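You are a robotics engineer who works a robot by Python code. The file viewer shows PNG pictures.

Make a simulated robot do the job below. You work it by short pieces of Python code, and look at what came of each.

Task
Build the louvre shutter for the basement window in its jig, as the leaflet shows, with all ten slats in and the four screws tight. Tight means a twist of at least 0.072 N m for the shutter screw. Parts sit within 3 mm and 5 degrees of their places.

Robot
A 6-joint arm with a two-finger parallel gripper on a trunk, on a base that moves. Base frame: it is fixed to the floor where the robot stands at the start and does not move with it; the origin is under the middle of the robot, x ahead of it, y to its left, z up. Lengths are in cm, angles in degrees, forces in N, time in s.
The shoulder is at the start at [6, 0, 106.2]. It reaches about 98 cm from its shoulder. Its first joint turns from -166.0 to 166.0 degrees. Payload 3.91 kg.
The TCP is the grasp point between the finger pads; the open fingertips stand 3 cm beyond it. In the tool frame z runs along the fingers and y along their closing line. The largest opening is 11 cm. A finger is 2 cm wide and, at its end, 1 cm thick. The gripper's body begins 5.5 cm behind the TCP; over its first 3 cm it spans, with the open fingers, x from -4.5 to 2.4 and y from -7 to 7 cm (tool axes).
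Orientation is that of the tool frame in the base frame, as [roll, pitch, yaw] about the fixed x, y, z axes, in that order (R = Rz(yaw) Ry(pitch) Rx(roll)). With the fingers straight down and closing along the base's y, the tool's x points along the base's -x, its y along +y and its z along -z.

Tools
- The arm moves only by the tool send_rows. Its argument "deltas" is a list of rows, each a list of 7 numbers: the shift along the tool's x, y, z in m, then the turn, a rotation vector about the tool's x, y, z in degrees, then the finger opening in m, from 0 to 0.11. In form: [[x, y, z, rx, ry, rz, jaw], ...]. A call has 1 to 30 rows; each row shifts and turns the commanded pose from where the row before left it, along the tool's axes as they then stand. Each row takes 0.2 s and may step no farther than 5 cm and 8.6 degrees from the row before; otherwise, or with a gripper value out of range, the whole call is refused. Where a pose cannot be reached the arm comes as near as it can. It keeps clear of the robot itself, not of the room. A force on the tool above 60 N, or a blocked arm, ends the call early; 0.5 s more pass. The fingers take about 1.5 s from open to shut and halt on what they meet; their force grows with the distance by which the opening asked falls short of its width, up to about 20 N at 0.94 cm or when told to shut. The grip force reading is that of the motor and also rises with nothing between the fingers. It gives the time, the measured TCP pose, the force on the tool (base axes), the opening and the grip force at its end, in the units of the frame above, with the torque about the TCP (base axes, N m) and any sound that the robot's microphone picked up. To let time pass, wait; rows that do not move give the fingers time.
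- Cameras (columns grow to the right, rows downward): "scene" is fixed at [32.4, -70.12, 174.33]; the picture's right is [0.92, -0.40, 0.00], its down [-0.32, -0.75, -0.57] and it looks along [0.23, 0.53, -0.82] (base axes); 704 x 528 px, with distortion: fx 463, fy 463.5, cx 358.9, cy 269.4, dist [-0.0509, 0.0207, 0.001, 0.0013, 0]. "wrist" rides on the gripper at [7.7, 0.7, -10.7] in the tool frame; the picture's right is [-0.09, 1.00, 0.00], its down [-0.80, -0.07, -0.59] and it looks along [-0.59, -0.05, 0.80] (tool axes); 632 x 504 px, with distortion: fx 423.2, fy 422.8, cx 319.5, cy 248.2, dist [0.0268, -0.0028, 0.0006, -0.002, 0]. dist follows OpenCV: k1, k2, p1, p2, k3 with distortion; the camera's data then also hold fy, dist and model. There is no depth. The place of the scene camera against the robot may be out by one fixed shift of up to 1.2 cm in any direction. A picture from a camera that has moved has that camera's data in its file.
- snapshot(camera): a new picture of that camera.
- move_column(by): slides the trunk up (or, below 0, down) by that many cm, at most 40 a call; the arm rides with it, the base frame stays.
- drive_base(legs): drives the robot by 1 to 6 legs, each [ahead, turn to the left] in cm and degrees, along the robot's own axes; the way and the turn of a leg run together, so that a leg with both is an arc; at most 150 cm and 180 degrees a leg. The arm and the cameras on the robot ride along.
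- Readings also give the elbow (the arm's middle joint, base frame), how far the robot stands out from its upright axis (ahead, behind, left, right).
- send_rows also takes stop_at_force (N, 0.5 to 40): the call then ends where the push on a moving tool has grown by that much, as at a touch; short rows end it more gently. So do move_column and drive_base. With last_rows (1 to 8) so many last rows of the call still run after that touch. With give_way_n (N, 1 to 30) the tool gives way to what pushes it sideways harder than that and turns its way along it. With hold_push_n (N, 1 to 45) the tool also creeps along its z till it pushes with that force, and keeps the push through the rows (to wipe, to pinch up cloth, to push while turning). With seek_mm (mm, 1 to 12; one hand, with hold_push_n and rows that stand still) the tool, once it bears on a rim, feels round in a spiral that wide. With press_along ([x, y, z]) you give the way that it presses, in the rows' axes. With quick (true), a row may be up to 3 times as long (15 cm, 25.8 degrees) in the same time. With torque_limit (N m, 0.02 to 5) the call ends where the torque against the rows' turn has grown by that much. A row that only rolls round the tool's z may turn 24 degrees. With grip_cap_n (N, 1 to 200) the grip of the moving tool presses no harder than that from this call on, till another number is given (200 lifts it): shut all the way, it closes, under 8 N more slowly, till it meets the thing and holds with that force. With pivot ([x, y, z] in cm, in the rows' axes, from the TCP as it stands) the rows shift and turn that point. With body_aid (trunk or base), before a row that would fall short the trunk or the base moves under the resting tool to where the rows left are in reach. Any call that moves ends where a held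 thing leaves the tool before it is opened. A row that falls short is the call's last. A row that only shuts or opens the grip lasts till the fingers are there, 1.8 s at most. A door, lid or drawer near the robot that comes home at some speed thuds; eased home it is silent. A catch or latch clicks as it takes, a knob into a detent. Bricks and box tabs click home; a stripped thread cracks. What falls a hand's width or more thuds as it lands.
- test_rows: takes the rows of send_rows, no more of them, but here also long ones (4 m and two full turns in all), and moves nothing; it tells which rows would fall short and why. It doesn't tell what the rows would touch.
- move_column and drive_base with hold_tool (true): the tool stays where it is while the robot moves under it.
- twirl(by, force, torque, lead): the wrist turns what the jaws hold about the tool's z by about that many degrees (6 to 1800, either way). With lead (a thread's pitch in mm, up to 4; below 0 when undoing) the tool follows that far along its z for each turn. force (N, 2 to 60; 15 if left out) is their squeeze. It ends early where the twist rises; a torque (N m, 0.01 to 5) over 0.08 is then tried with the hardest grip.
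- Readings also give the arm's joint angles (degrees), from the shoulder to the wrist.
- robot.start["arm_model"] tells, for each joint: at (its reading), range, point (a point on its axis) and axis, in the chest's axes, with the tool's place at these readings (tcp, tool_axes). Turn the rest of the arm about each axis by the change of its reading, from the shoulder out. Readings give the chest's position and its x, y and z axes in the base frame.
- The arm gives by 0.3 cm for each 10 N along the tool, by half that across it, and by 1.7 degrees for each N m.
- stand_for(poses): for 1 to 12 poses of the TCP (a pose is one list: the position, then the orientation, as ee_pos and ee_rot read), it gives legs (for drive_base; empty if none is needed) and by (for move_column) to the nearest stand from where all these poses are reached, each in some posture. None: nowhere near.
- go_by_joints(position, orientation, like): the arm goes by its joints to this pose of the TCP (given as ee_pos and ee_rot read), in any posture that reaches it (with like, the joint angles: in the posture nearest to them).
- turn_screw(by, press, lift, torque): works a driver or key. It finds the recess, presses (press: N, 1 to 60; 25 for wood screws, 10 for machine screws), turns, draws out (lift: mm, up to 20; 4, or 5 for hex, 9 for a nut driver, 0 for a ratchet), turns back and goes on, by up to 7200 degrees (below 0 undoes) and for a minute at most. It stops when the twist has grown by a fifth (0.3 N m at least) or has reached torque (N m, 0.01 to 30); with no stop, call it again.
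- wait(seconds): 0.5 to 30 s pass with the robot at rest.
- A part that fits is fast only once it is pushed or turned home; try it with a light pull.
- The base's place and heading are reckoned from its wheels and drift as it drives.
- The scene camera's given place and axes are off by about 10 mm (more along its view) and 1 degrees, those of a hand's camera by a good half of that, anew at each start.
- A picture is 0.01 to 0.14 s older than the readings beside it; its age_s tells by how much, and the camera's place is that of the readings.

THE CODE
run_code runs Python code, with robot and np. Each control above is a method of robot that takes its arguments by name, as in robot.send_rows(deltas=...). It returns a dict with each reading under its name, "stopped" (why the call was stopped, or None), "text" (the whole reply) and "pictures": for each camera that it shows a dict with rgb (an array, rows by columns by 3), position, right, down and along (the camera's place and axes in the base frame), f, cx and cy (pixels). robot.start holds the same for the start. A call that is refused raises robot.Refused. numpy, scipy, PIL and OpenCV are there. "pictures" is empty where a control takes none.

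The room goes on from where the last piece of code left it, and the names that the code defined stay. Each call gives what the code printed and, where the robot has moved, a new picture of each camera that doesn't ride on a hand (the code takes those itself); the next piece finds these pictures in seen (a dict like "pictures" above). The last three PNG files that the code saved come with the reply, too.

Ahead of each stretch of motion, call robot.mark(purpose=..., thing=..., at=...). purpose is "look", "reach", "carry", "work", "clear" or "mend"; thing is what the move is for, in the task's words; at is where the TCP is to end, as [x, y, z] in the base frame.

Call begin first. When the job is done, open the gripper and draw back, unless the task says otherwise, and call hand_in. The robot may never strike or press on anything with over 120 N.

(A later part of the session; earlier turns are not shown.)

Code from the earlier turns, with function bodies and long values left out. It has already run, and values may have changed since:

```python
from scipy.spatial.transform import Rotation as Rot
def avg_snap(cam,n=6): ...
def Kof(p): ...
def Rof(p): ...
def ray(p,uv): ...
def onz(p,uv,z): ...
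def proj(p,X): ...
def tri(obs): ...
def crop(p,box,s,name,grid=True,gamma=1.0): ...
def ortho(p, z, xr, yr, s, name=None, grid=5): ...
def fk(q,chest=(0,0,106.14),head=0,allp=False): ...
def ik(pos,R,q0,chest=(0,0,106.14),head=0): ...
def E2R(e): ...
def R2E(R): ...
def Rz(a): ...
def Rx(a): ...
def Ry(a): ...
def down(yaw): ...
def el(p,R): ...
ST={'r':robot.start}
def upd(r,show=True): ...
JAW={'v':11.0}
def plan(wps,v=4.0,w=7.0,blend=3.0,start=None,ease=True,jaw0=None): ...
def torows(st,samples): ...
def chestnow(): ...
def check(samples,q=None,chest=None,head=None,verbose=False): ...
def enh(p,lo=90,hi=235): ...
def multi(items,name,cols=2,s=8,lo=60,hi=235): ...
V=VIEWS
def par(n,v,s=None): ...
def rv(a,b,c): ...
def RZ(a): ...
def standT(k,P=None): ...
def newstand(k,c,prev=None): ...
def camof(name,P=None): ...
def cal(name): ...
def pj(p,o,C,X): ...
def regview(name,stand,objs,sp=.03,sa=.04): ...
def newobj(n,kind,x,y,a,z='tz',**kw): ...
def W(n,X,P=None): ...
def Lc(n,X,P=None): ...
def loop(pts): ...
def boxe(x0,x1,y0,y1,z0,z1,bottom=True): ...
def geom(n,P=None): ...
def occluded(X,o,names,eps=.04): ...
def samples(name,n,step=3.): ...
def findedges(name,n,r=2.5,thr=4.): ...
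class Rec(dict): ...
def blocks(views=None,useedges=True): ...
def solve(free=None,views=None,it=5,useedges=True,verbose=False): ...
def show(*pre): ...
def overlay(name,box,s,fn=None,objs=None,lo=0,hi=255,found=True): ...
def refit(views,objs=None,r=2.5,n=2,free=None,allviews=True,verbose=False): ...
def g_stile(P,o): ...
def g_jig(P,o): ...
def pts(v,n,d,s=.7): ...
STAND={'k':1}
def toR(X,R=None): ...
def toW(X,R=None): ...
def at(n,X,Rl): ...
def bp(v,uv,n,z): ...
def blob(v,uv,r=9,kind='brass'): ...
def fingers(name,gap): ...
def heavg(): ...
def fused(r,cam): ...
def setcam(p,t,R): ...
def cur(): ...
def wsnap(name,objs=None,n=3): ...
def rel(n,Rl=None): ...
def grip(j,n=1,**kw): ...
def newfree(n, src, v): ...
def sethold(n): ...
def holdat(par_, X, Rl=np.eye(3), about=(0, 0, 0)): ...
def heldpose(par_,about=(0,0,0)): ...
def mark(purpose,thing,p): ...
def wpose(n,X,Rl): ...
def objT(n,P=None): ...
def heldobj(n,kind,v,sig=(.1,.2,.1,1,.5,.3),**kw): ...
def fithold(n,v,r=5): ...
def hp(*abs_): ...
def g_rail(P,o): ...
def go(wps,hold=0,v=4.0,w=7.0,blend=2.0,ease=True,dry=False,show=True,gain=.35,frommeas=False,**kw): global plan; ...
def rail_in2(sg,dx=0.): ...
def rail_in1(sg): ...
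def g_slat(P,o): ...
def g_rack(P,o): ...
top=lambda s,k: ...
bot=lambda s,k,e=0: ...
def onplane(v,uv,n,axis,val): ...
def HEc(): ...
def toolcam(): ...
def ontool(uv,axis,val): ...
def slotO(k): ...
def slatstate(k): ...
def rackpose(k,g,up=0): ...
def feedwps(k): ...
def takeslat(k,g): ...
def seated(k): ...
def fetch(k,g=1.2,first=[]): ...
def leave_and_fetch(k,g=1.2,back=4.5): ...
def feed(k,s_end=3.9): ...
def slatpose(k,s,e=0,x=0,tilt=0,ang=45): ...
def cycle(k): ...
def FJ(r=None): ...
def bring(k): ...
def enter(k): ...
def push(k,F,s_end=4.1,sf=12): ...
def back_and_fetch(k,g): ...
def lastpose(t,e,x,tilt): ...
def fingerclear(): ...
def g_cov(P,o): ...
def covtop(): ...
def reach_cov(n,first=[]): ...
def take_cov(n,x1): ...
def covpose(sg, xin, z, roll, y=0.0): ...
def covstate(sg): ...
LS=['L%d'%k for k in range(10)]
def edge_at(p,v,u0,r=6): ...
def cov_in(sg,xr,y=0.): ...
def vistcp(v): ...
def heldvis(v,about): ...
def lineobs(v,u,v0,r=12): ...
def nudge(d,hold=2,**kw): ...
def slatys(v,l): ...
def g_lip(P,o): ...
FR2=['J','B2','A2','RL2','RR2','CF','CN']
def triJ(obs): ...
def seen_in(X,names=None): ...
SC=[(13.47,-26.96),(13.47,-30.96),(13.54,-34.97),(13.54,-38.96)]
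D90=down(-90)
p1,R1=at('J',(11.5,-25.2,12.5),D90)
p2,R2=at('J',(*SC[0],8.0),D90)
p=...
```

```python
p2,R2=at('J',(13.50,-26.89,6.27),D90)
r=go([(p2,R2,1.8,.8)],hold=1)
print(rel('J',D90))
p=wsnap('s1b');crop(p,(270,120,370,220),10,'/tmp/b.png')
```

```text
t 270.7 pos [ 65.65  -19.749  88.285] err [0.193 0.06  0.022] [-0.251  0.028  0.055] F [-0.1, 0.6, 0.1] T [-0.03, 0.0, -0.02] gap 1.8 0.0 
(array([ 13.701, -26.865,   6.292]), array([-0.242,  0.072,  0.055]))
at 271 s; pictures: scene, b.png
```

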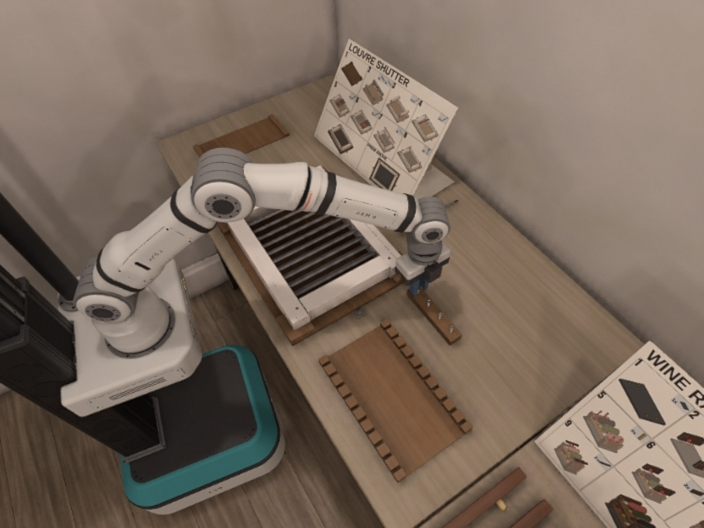

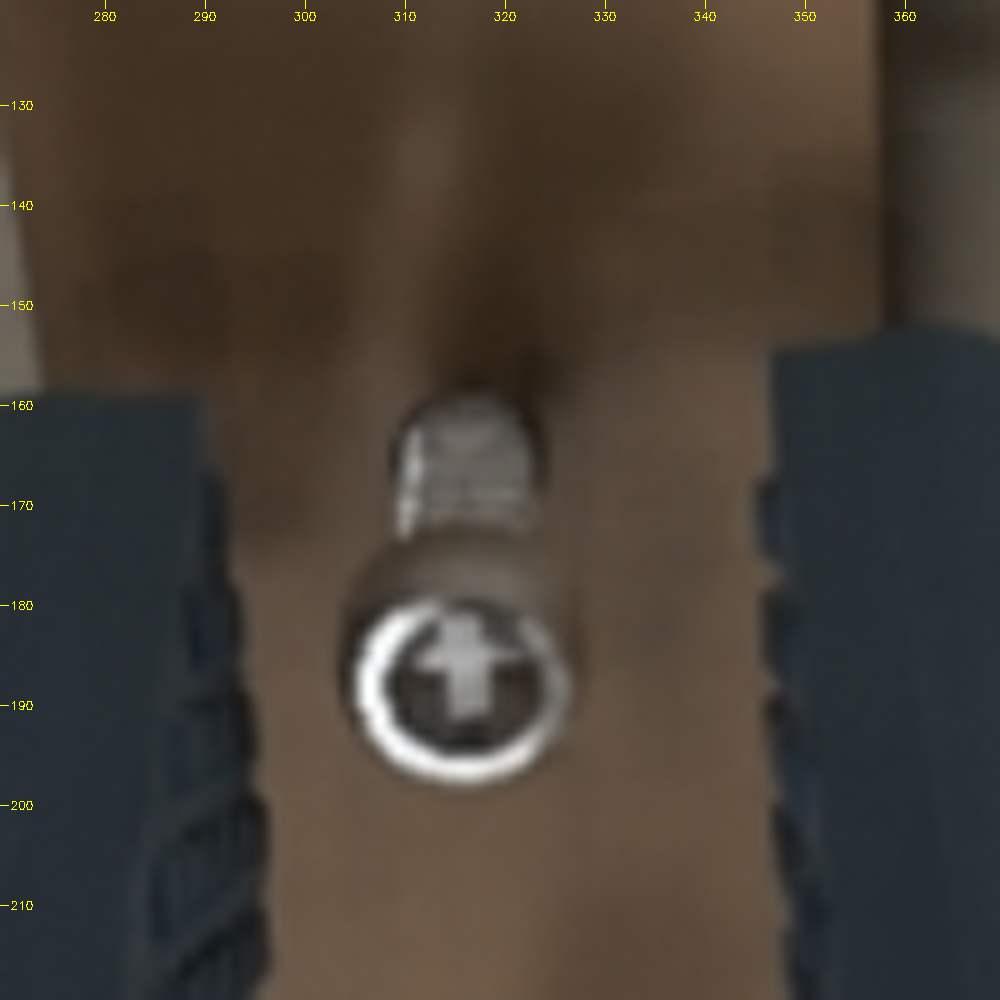

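```python
print(ontool([(315.7,188.4)],2,6.29-3.79))
p0,R0=ST['cmd'];RJ=toR((0,0,0),objT('J')[0])[1]
r=go([(p0+RJ@np.array([-.2,0,0]),R0,1.45,.15)],ease=False,hold=1,gain=0)
print(rel('J',D90))
r=grip(0)
print(rel('J',D90))
p=wsnap('s1c');crop(p,(270,120,370,220),10,'/tmp/b.png')
```

```text
[[ 0.023 -0.178  2.5  ]]
t 271.7 pos [ 65.424 -19.883  88.305] err [ 0.096 -0.059  0.035] [ 0.062 -0.079  0.068] F [0.0, -0.7, -0.9] T [0.0, 0.0, 0.03] gap 1.49 0.0 
(array([ 13.454, -26.957,   6.313]), array([-0.038, -0.063,  0.087]))
pos [65.29, -19.87, 88.42] rot [179.9, 0.0, 100.4] F [-0.9, 0.2, 1.5] T [0.02, 0.01, 0.04] gap 0.82 gf 20.0 stop None
   > mean force: [-0.26, 0.1, 0.27]
   > joints allow a turn about the tool's z of: [110.0, -230.0]
(array([ 13.355, -26.959,   6.426]), array([-0.001, -0.116,  0.108]))
at 273 s; pictures: scene, b.png
```

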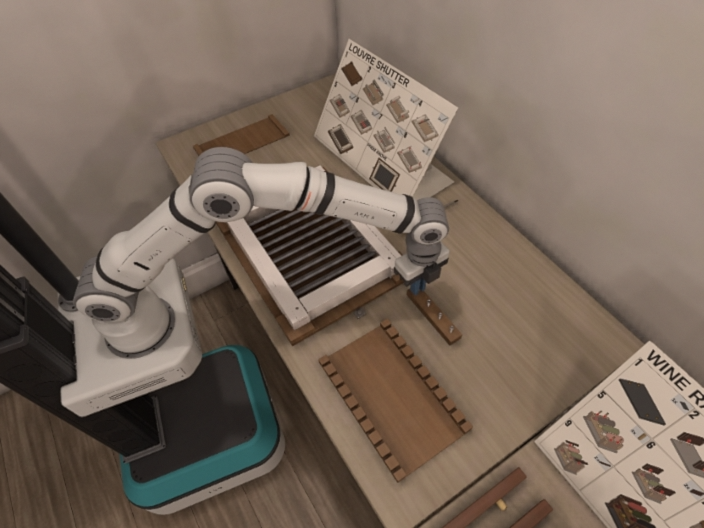

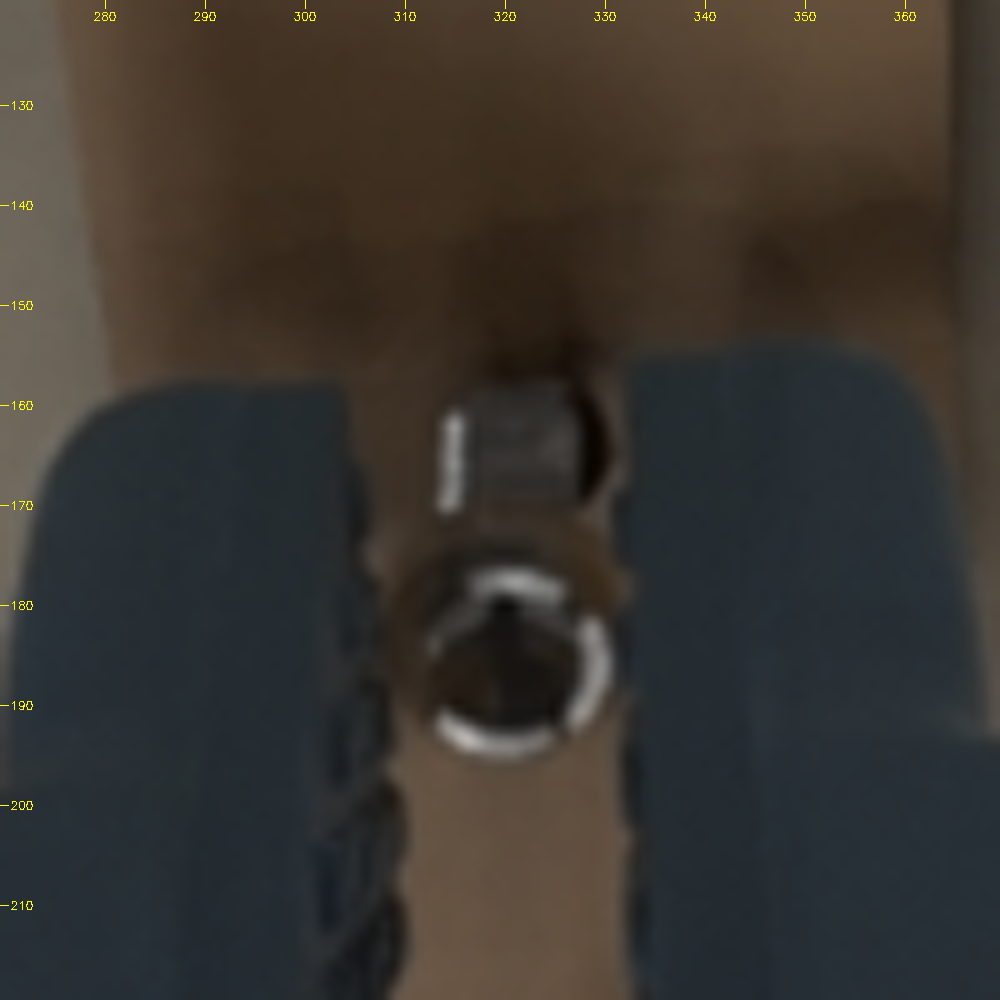

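```python
x0=rel('J');ST['cmd']=cur()
HOLE={'FR':(12.28,-17.14),'NR':(-12.36,-17.15),'FL':(12.27,17.27),'NL':(-12.36,17.25)}
INS={'FR':(12.36,-17.24),'NR':(-12.36,-17.24),'FL':(12.35,17.2),'NL':(-12.34,17.17)}
w=[at('J',(x0[0]+.05,x0[1],9.2),D90)+(0,1.3),at('J',(13.2,-25,12.7),D90)+(0,2.5),at('J',(12.4,-18.5,12.7),D90)+(0,3),at('J',(*HOLE['FR'],12.15),D90)+(0,1.0)]
mark('carry','screw 1',at('J',(*INS['FR'],9.0),D90)[0])
r=go(w,hold=3,gain=0)
print(rel('J',D90))
p=wsnap('s1d');crop(p,(0,0,632,320),2.2,'/tmp/a.png');crop(p,(270,105,370,205),10,'/tmp/b.png')
```

```text
t 275.2 pos [ 62.509 -10.399  94.072] err [-0.013  0.032 -0.071] [ 0.039 -0.123  0.094] F [0.1, 0.1, 0.0] T [0.02, -0.03, -0.04] gap 0.82 20.2  mean force: [-0.14, -0.03, -0.05]
(array([ 12.272, -17.106,  12.079]), array([ 0.017, -0.128,  0.094]))
at 275 s; pictures: scene, a.png, b.png
```

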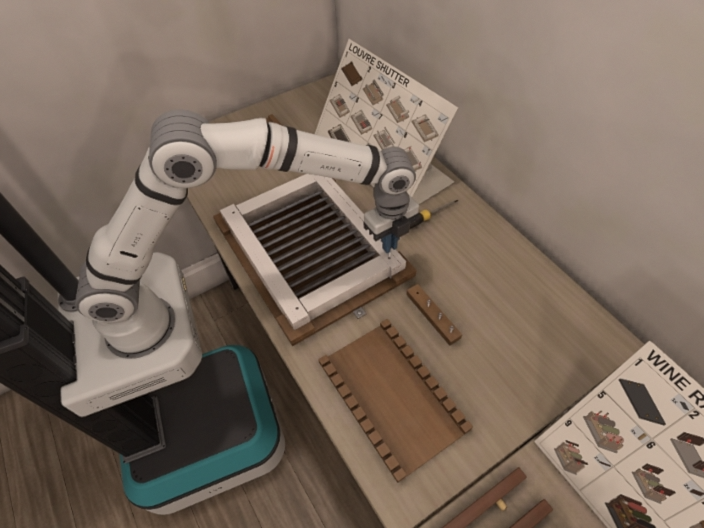

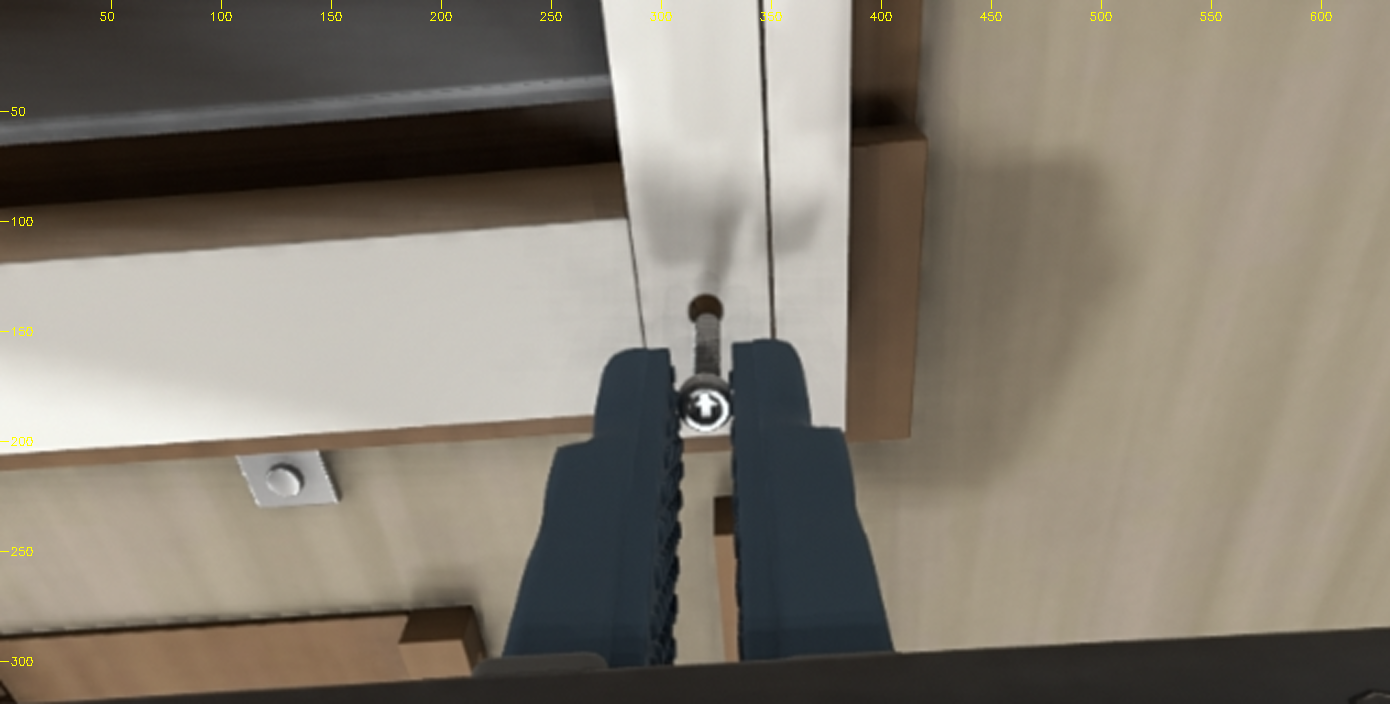

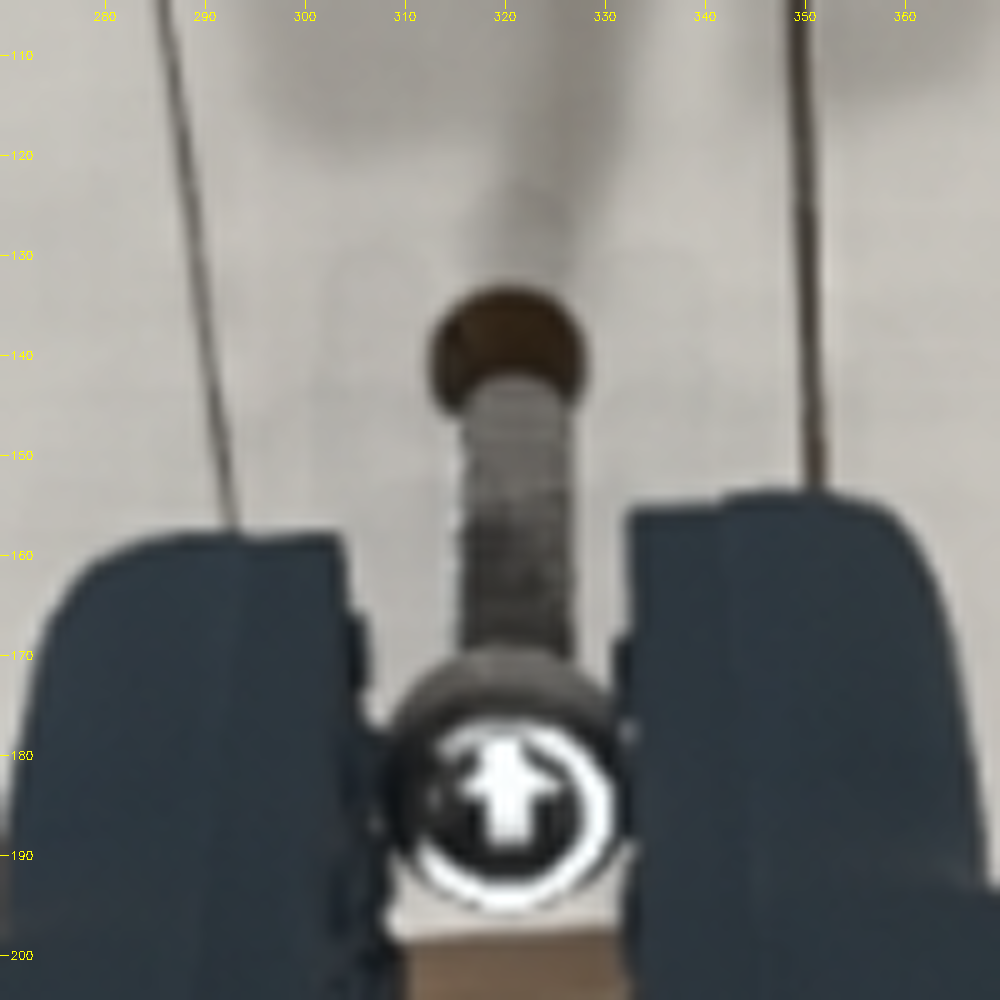

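```python
zt=rel('J')[2]
print('head',ontool([(320.2,186.2)],2,6.37-3.79))
for z in (5.8,5.9,6.0,6.1,6.2): print('tip',ontool([(321.2,146.8)],2,z))
print('hole',ontool([(320.4,140.2),(312.5,140.7),(328.2,139.7)],2,zt-5.37))
regview('s1d',STAND['k'],FR2+LS,.045,.04)
refit(['s1d'],objs=['J','B2','A2'],r=3,n=2,free=['s1d'],allviews=False)
t,R=vistcp('s1d');print(Lc('J',t))
print(onplane('s1d',[(320.4,140.2)],'J',2,5.37))
overlay('s1d',(100,0,450,220),4,'/tmp/a.png',objs=FR2)
```

```text
head [[ 0.054 -0.018  2.58 ]]
tip [[0.134 0.017 5.8  ]]
tip [[0.091 0.014 5.9  ]]
tip [[0.049 0.01  6.   ]]
tip [[0.006 0.006 6.1  ]]
tip [[-0.036  0.003  6.2  ]]
hole [[ 0.047 -0.026  6.709]
 [ 0.051 -0.365  6.709]
 [ 0.043  0.308  6.709]]
[ 12.294 -17.123  12.128]
[[ 12.276 -17.097   5.37 ]]
at 275 s; pictures: a.png
```

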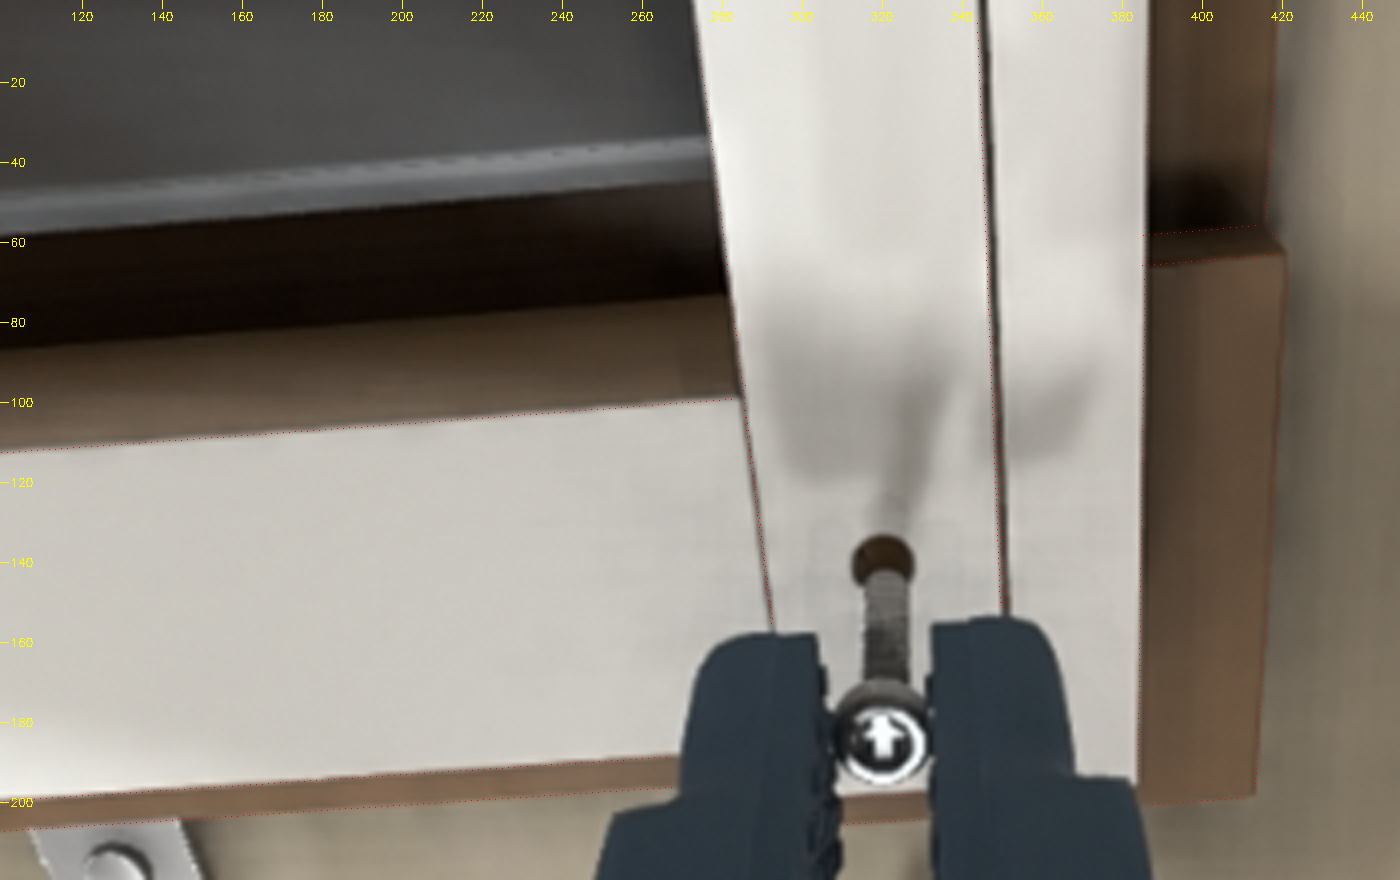

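```python
RJ=toR((0,0,0),objT('J')[0])[1]
p0,R0=ST['cmd'];z0=12.11
def dJ(dx,dy,z): return p0+RJ@np.array([dx,dy,z-z0])
r=go([(dJ(0,-.05,11.1),R0,0,.5),(dJ(.04,-.13,10.6),R0,0,.3),(dJ(.06,-.16,9.3),R0,0,.45),(dJ(.06,-.16,8.8),R0,0,.12)],ease=False,hold=2,gain=0,stop_at_force=4)
print(rel('J',D90));FJ()
p=wsnap('s1e');crop(p,(270,125,370,225),10,'/tmp/b.png')
```

```text
t 278.0 pos [ 62.57  -10.504  90.806] err [-0.04   0.073 -0.027] [0.134 0.018 0.106] F [-1.2, 0.7, -0.2] T [0.03, 0.02, 0.02] gap 0.82 20.0  mean force: [-1.74, -0.03, -0.14]
(array([ 12.314, -17.221,   8.813]), array([ 0.135, -0.006,  0.106]))
  F x -1.7 a 0.3 n 0.1 | T x 0.03 a -0.00 n 0.02
at 278 s; pictures: scene, b.png
```

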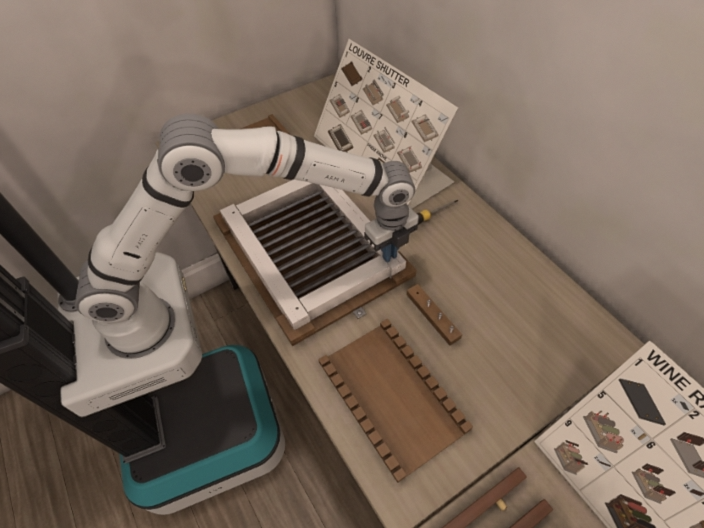

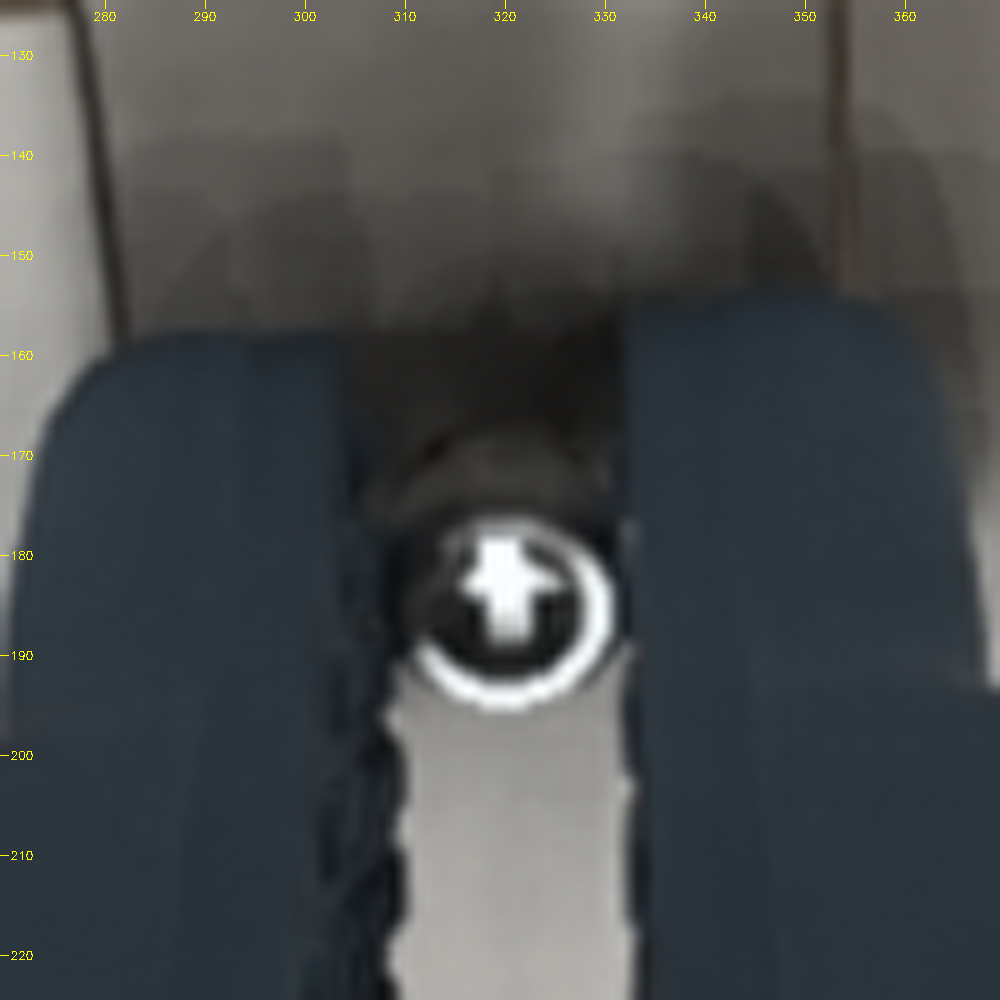

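```python
r=go([(dJ(.02,-.16,8.5),R0,0,.08)],ease=False,hold=3,gain=0,stop_at_force=3.5)
print(rel('J',D90));FJ()
p=wsnap('s1f');crop(p,(270,125,370,225),10,'/tmp/b.png',gamma=.6)
regview('s1f',STAND['k'],FR2+LS,.045,.04)
refit(['s1f'],objs=['J','B2','A2'],r=3,n=2,free=['s1f'],allviews=False)
t,R=vistcp('s1f');print(Lc('J',t))
```

```text
t 279.3 pos [ 62.562 -10.504  90.813] err [-0.009  0.081  0.28 ] [ 0.078 -0.034  0.089] F [0.8, -0.2, 1.8] T [0.0, 0.02, 0.04] gap 0.82 20.4 STOP stopped in row 4: the force on the tool changed by as much a
(array([ 12.306, -17.219,   8.82 ]), array([ 0.071, -0.047,  0.089]))
  F x 0.8 a -1.5 n 1.0 | T x 0.00 a -0.01 n 0.04
[ 12.328 -17.248   8.877]
at 279 s; pictures: scene, b.png
```

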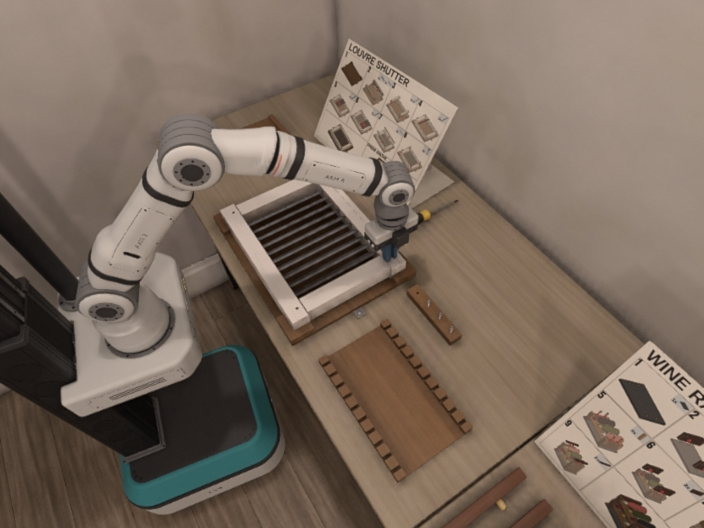

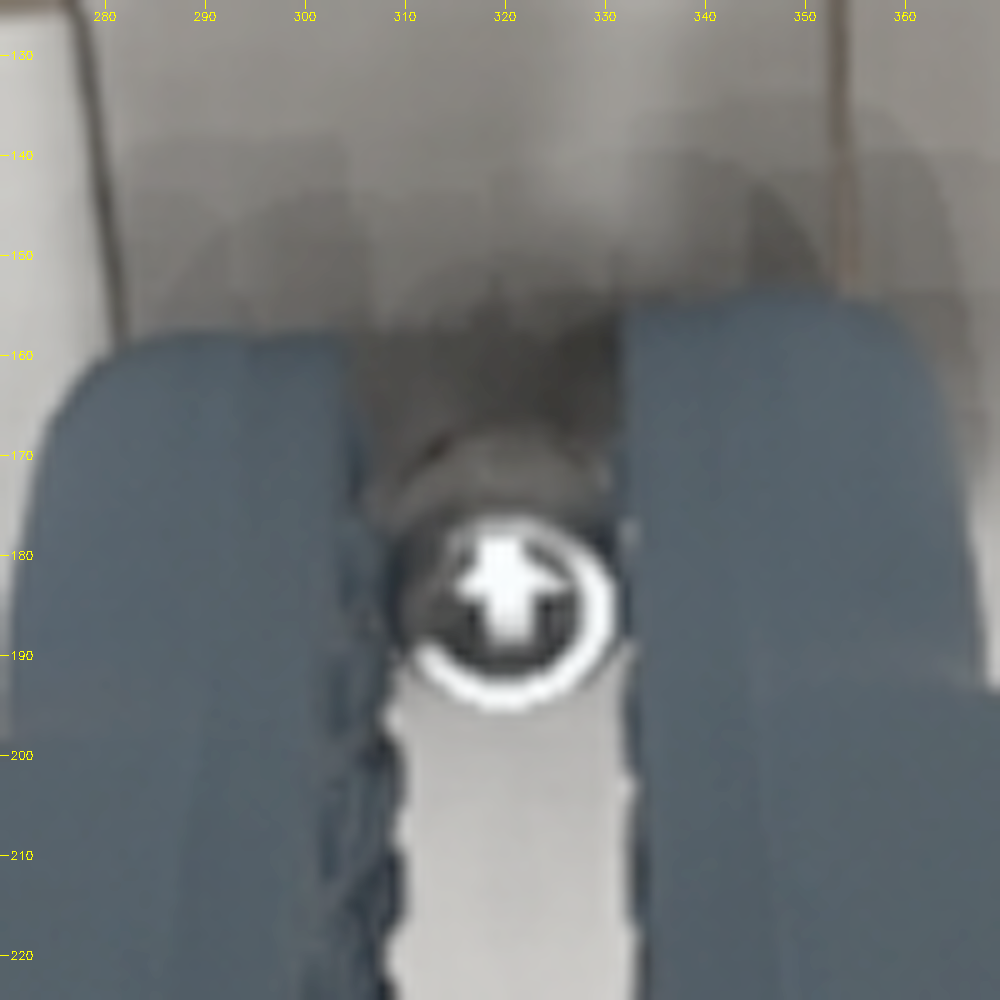

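```python
mark('work','screw 1',at('J',(*INS['FR'],8.45),D90)[0])
r=robot.twirl(by=720,force=15,torque=0.1,lead=0.7);upd(r);print(r['t'],r['joint angles'])
ST['cmd']=cur();JAW['v']=r['finger_gap']
print(rel('J',D90))
p=wsnap('s1g');crop(p,(0,0,632,320),2.2,'/tmp/a.png');crop(p,(270,125,370,225),10,'/tmp/b.png',gamma=.6)
```

```text
pos [62.54, -10.3, 90.44] rot [-179.9, 0.3, 100.4] F [-1.3, 0.1, -0.2] T [-0.06, 0.02, 0.01] gap 1.5 gf 0.0 stop None
   > mean force: [-0.24, 0.16, 0.26]
   > fingers rolled: 720.0
   > strokes: 5
322.6 [9.7, 36.0, 0.0, 83.6, -0.4, 60.3, 70.2]
(array([ 12.385, -17.109,   8.536]), array([-0.334,  0.043,  0.047]))
at 323 s; pictures: scene, a.png, b.png
```

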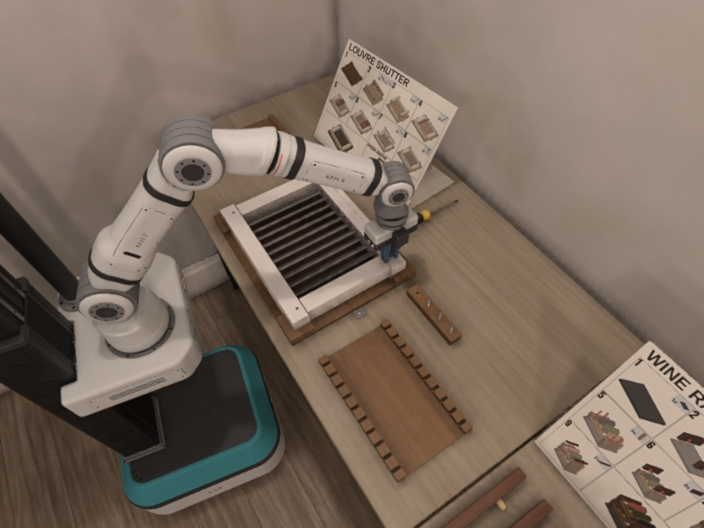

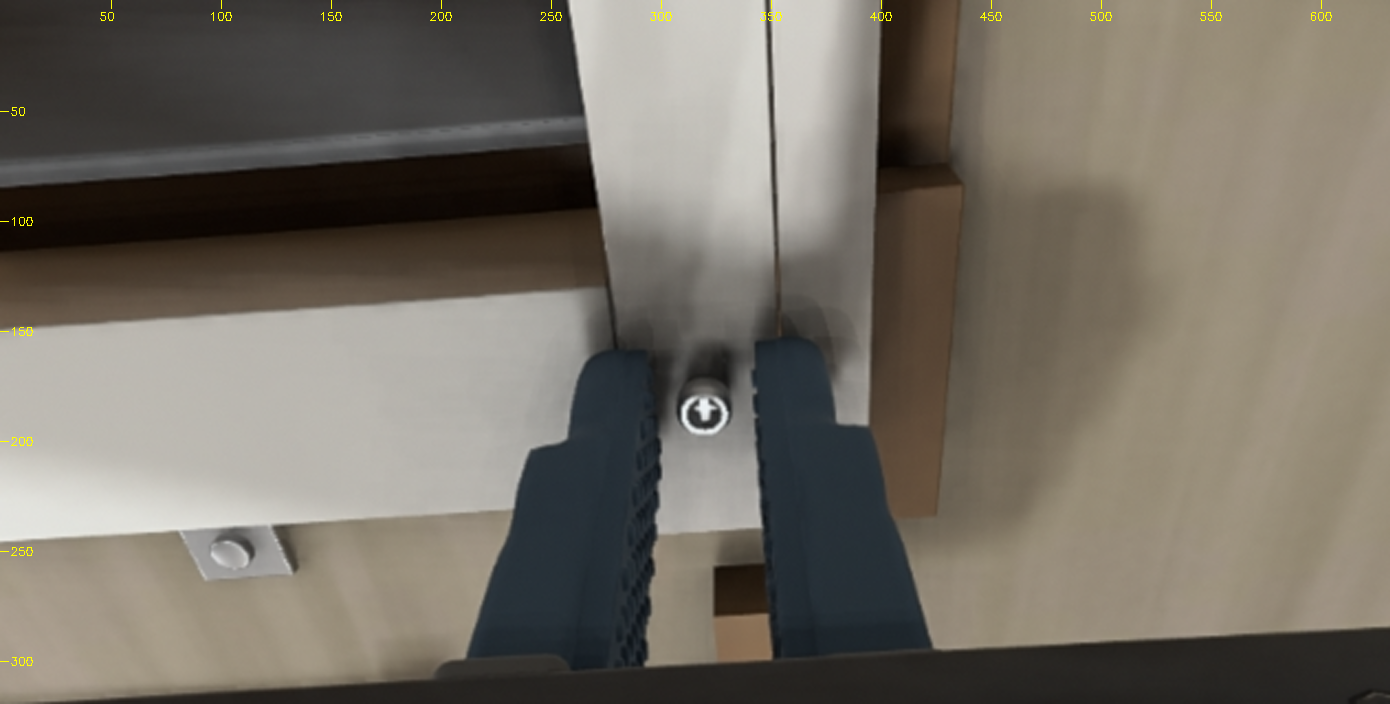

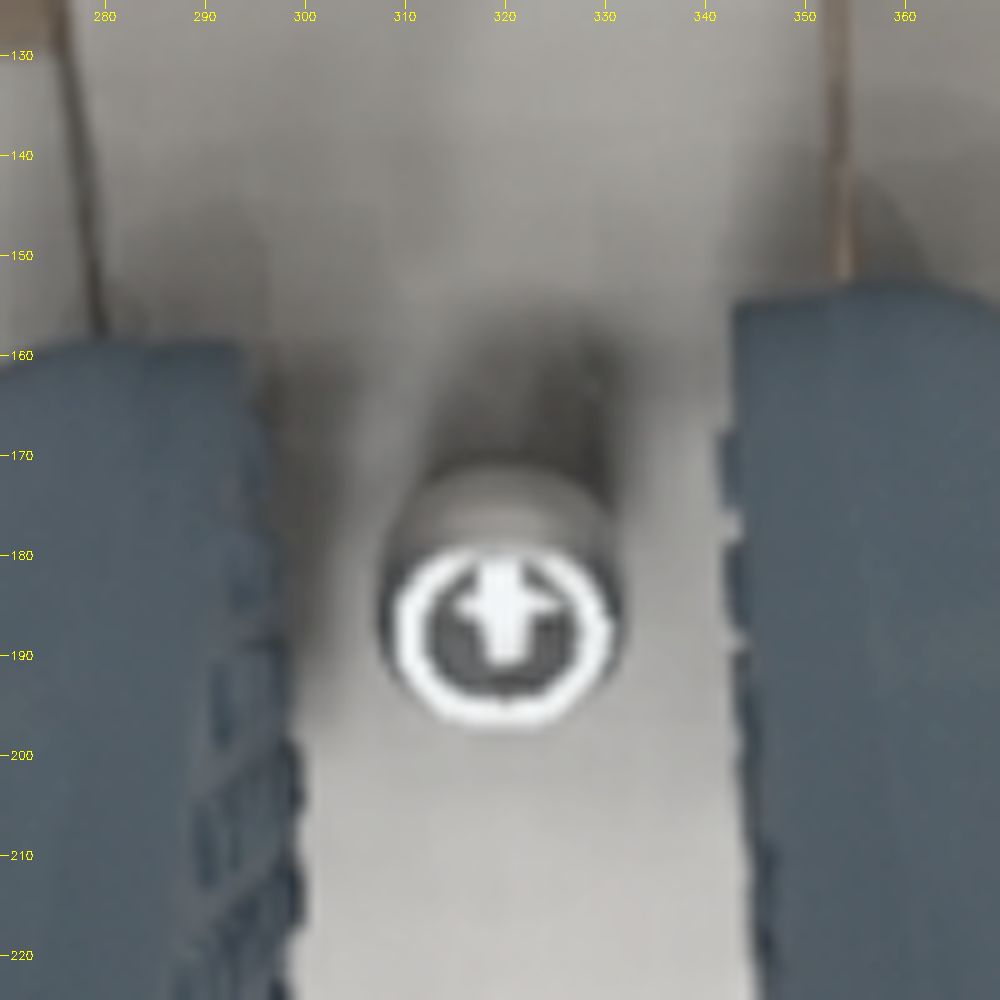

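```python
def regJ(v):
    regview(v,STAND['k'],FR2+LS,.045,.04)
    refit([v],objs=['J','B2','A2'],r=3,n=2,free=[v],allviews=False)
    t,R=vistcp(v);Ro,to=objT('J')
    return Lc('J',t),np.degrees(Rot.from_matrix(Ro.T@R@D90.T).as_rotvec())
print(regJ('s1g'));print(regJ('s1f'))
for z in (6.3,6.25,6.2): print('f',onplane('s1f',[(320.1,185.8)],'J',2,z))
for z in (6.2,6.1,6.0,5.9): print('g',onplane('s1g',[(319.8,187.9)],'J',2,z))
overlay('s1g',(100,0,450,260),4,'/tmp/a.png',objs=FR2)
overlay('s1f',(100,0,450,260),4,'/tmp/b.png',objs=FR2)
```

```text
(array([ 12.368, -17.189,   8.527]), array([-0.349,  0.054,  0.017]))
(array([ 12.328, -17.248,   8.877]), array([0.043, 0.007, 0.138]))
f [[ 12.307 -17.174   6.3  ]]
f [[ 12.305 -17.201   6.25 ]]
f [[ 12.303 -17.228   6.2  ]]
g [[ 12.341 -17.078   6.2  ]]
g [[ 12.336 -17.132   6.1  ]]
g [[ 12.331 -17.187   6.   ]]
g [[ 12.326 -17.242   5.9  ]]
at 323 s; pictures: a.png, b.png
```

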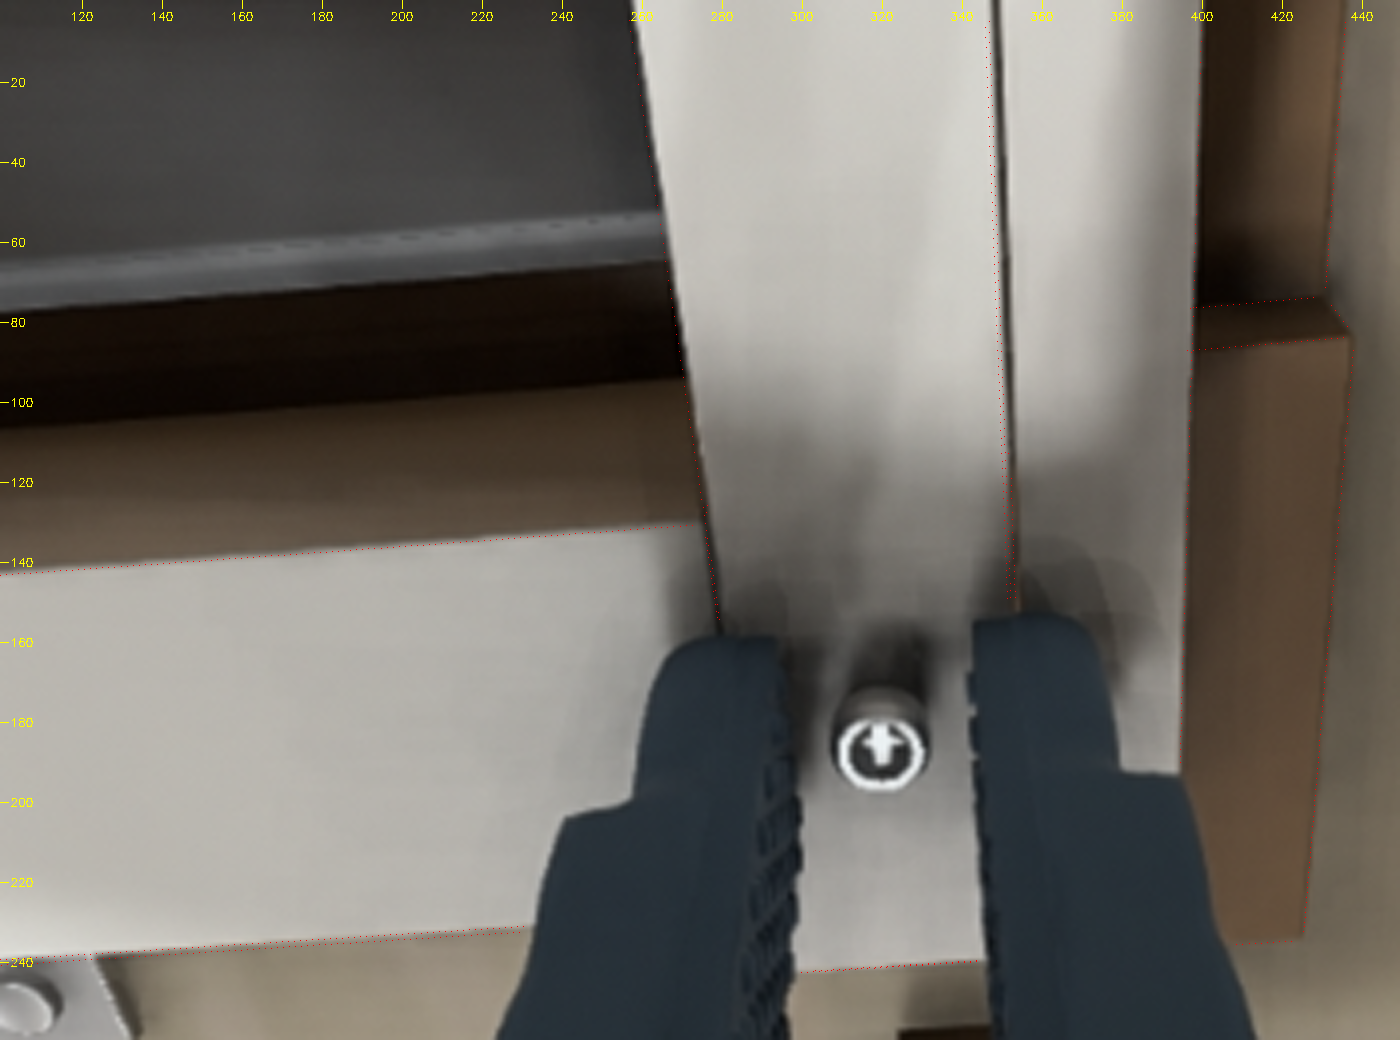

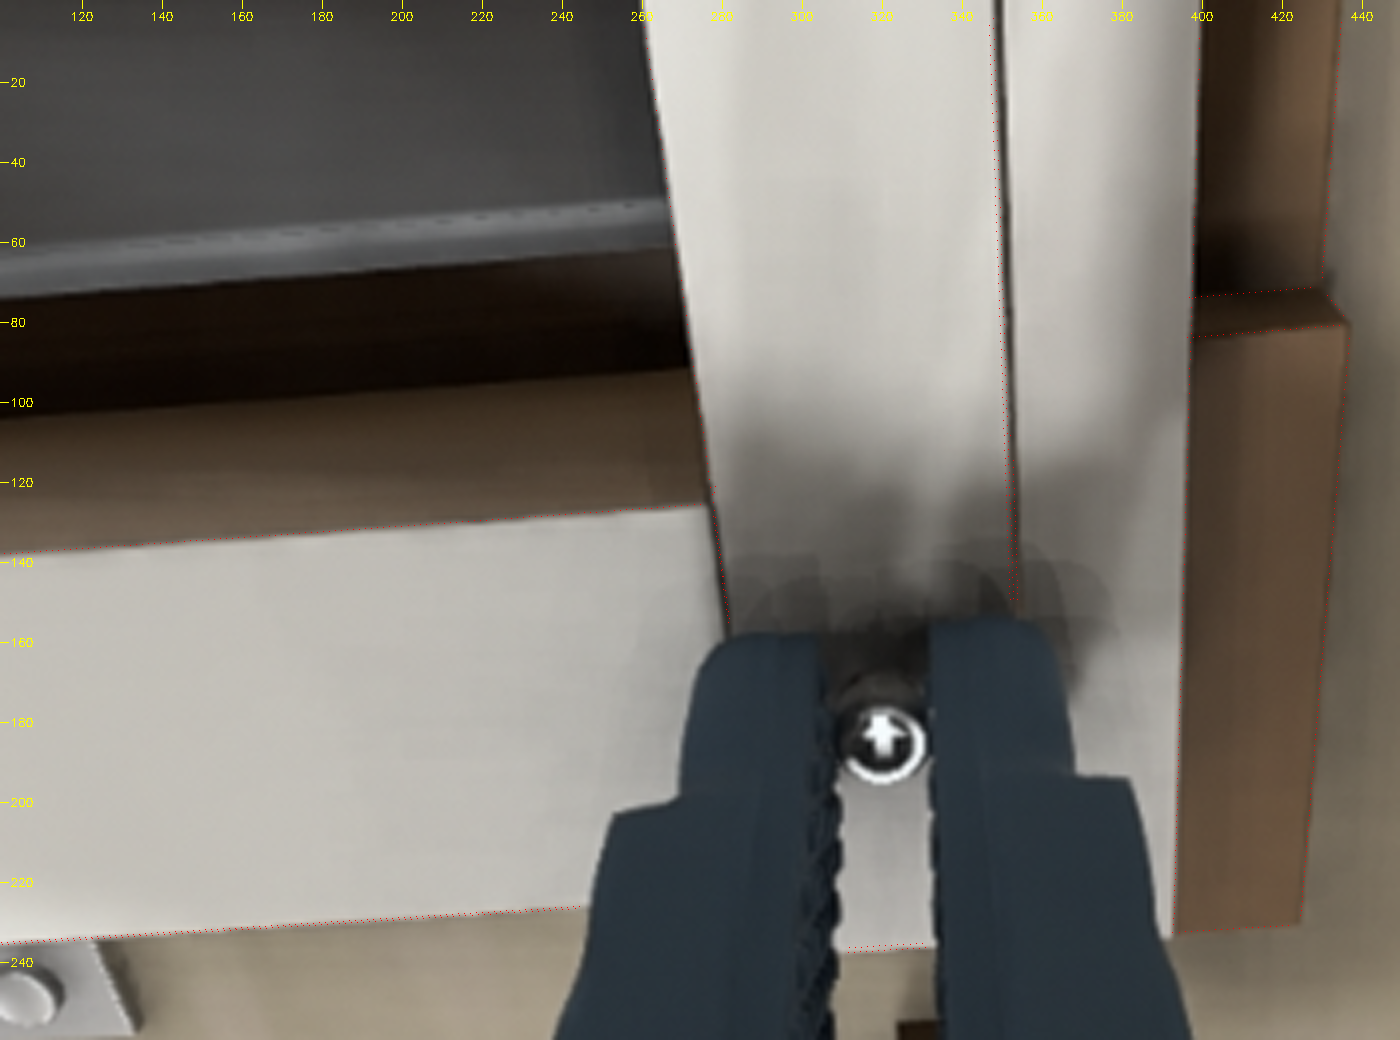

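```python
r=robot.twirl(by=1800,force=15,torque=0.12,lead=0.1);upd(r);print(r['t'],r['joint angles'])
ST['cmd']=cur();JAW['v']=r['finger_gap']
print(rel('J',D90))
p=wsnap('s1h');crop(p,(0,0,632,320),2.2,'/tmp/a.png');crop(p,(270,125,370,225),10,'/tmp/b.png',gamma=.6)
print(regJ('s1h'))
```

```text
pos [62.74, -10.51, 90.49] rot [179.8, 0.2, 20.0] F [-0.3, 0.4, -1.1] T [0.04, 0.0, 0.02] gap 1.53 gf 0.0 stop None
   > mean force: [-0.22, -0.02, 0.37]
   > fingers rolled: 1160.0
   > strokes: 7
387.5 [9.8, 36.3, 0.0, 83.5, -0.2, 60.4, 150.3]
(array([ 12.434, -17.229,   8.436]), array([ -0.319,   0.032, -80.282]))
(array([ 12.373, -17.23 ,   8.403]), array([ -0.328,   0.067, -80.299]))
at 388 s; pictures: scene, a.png, b.png
```

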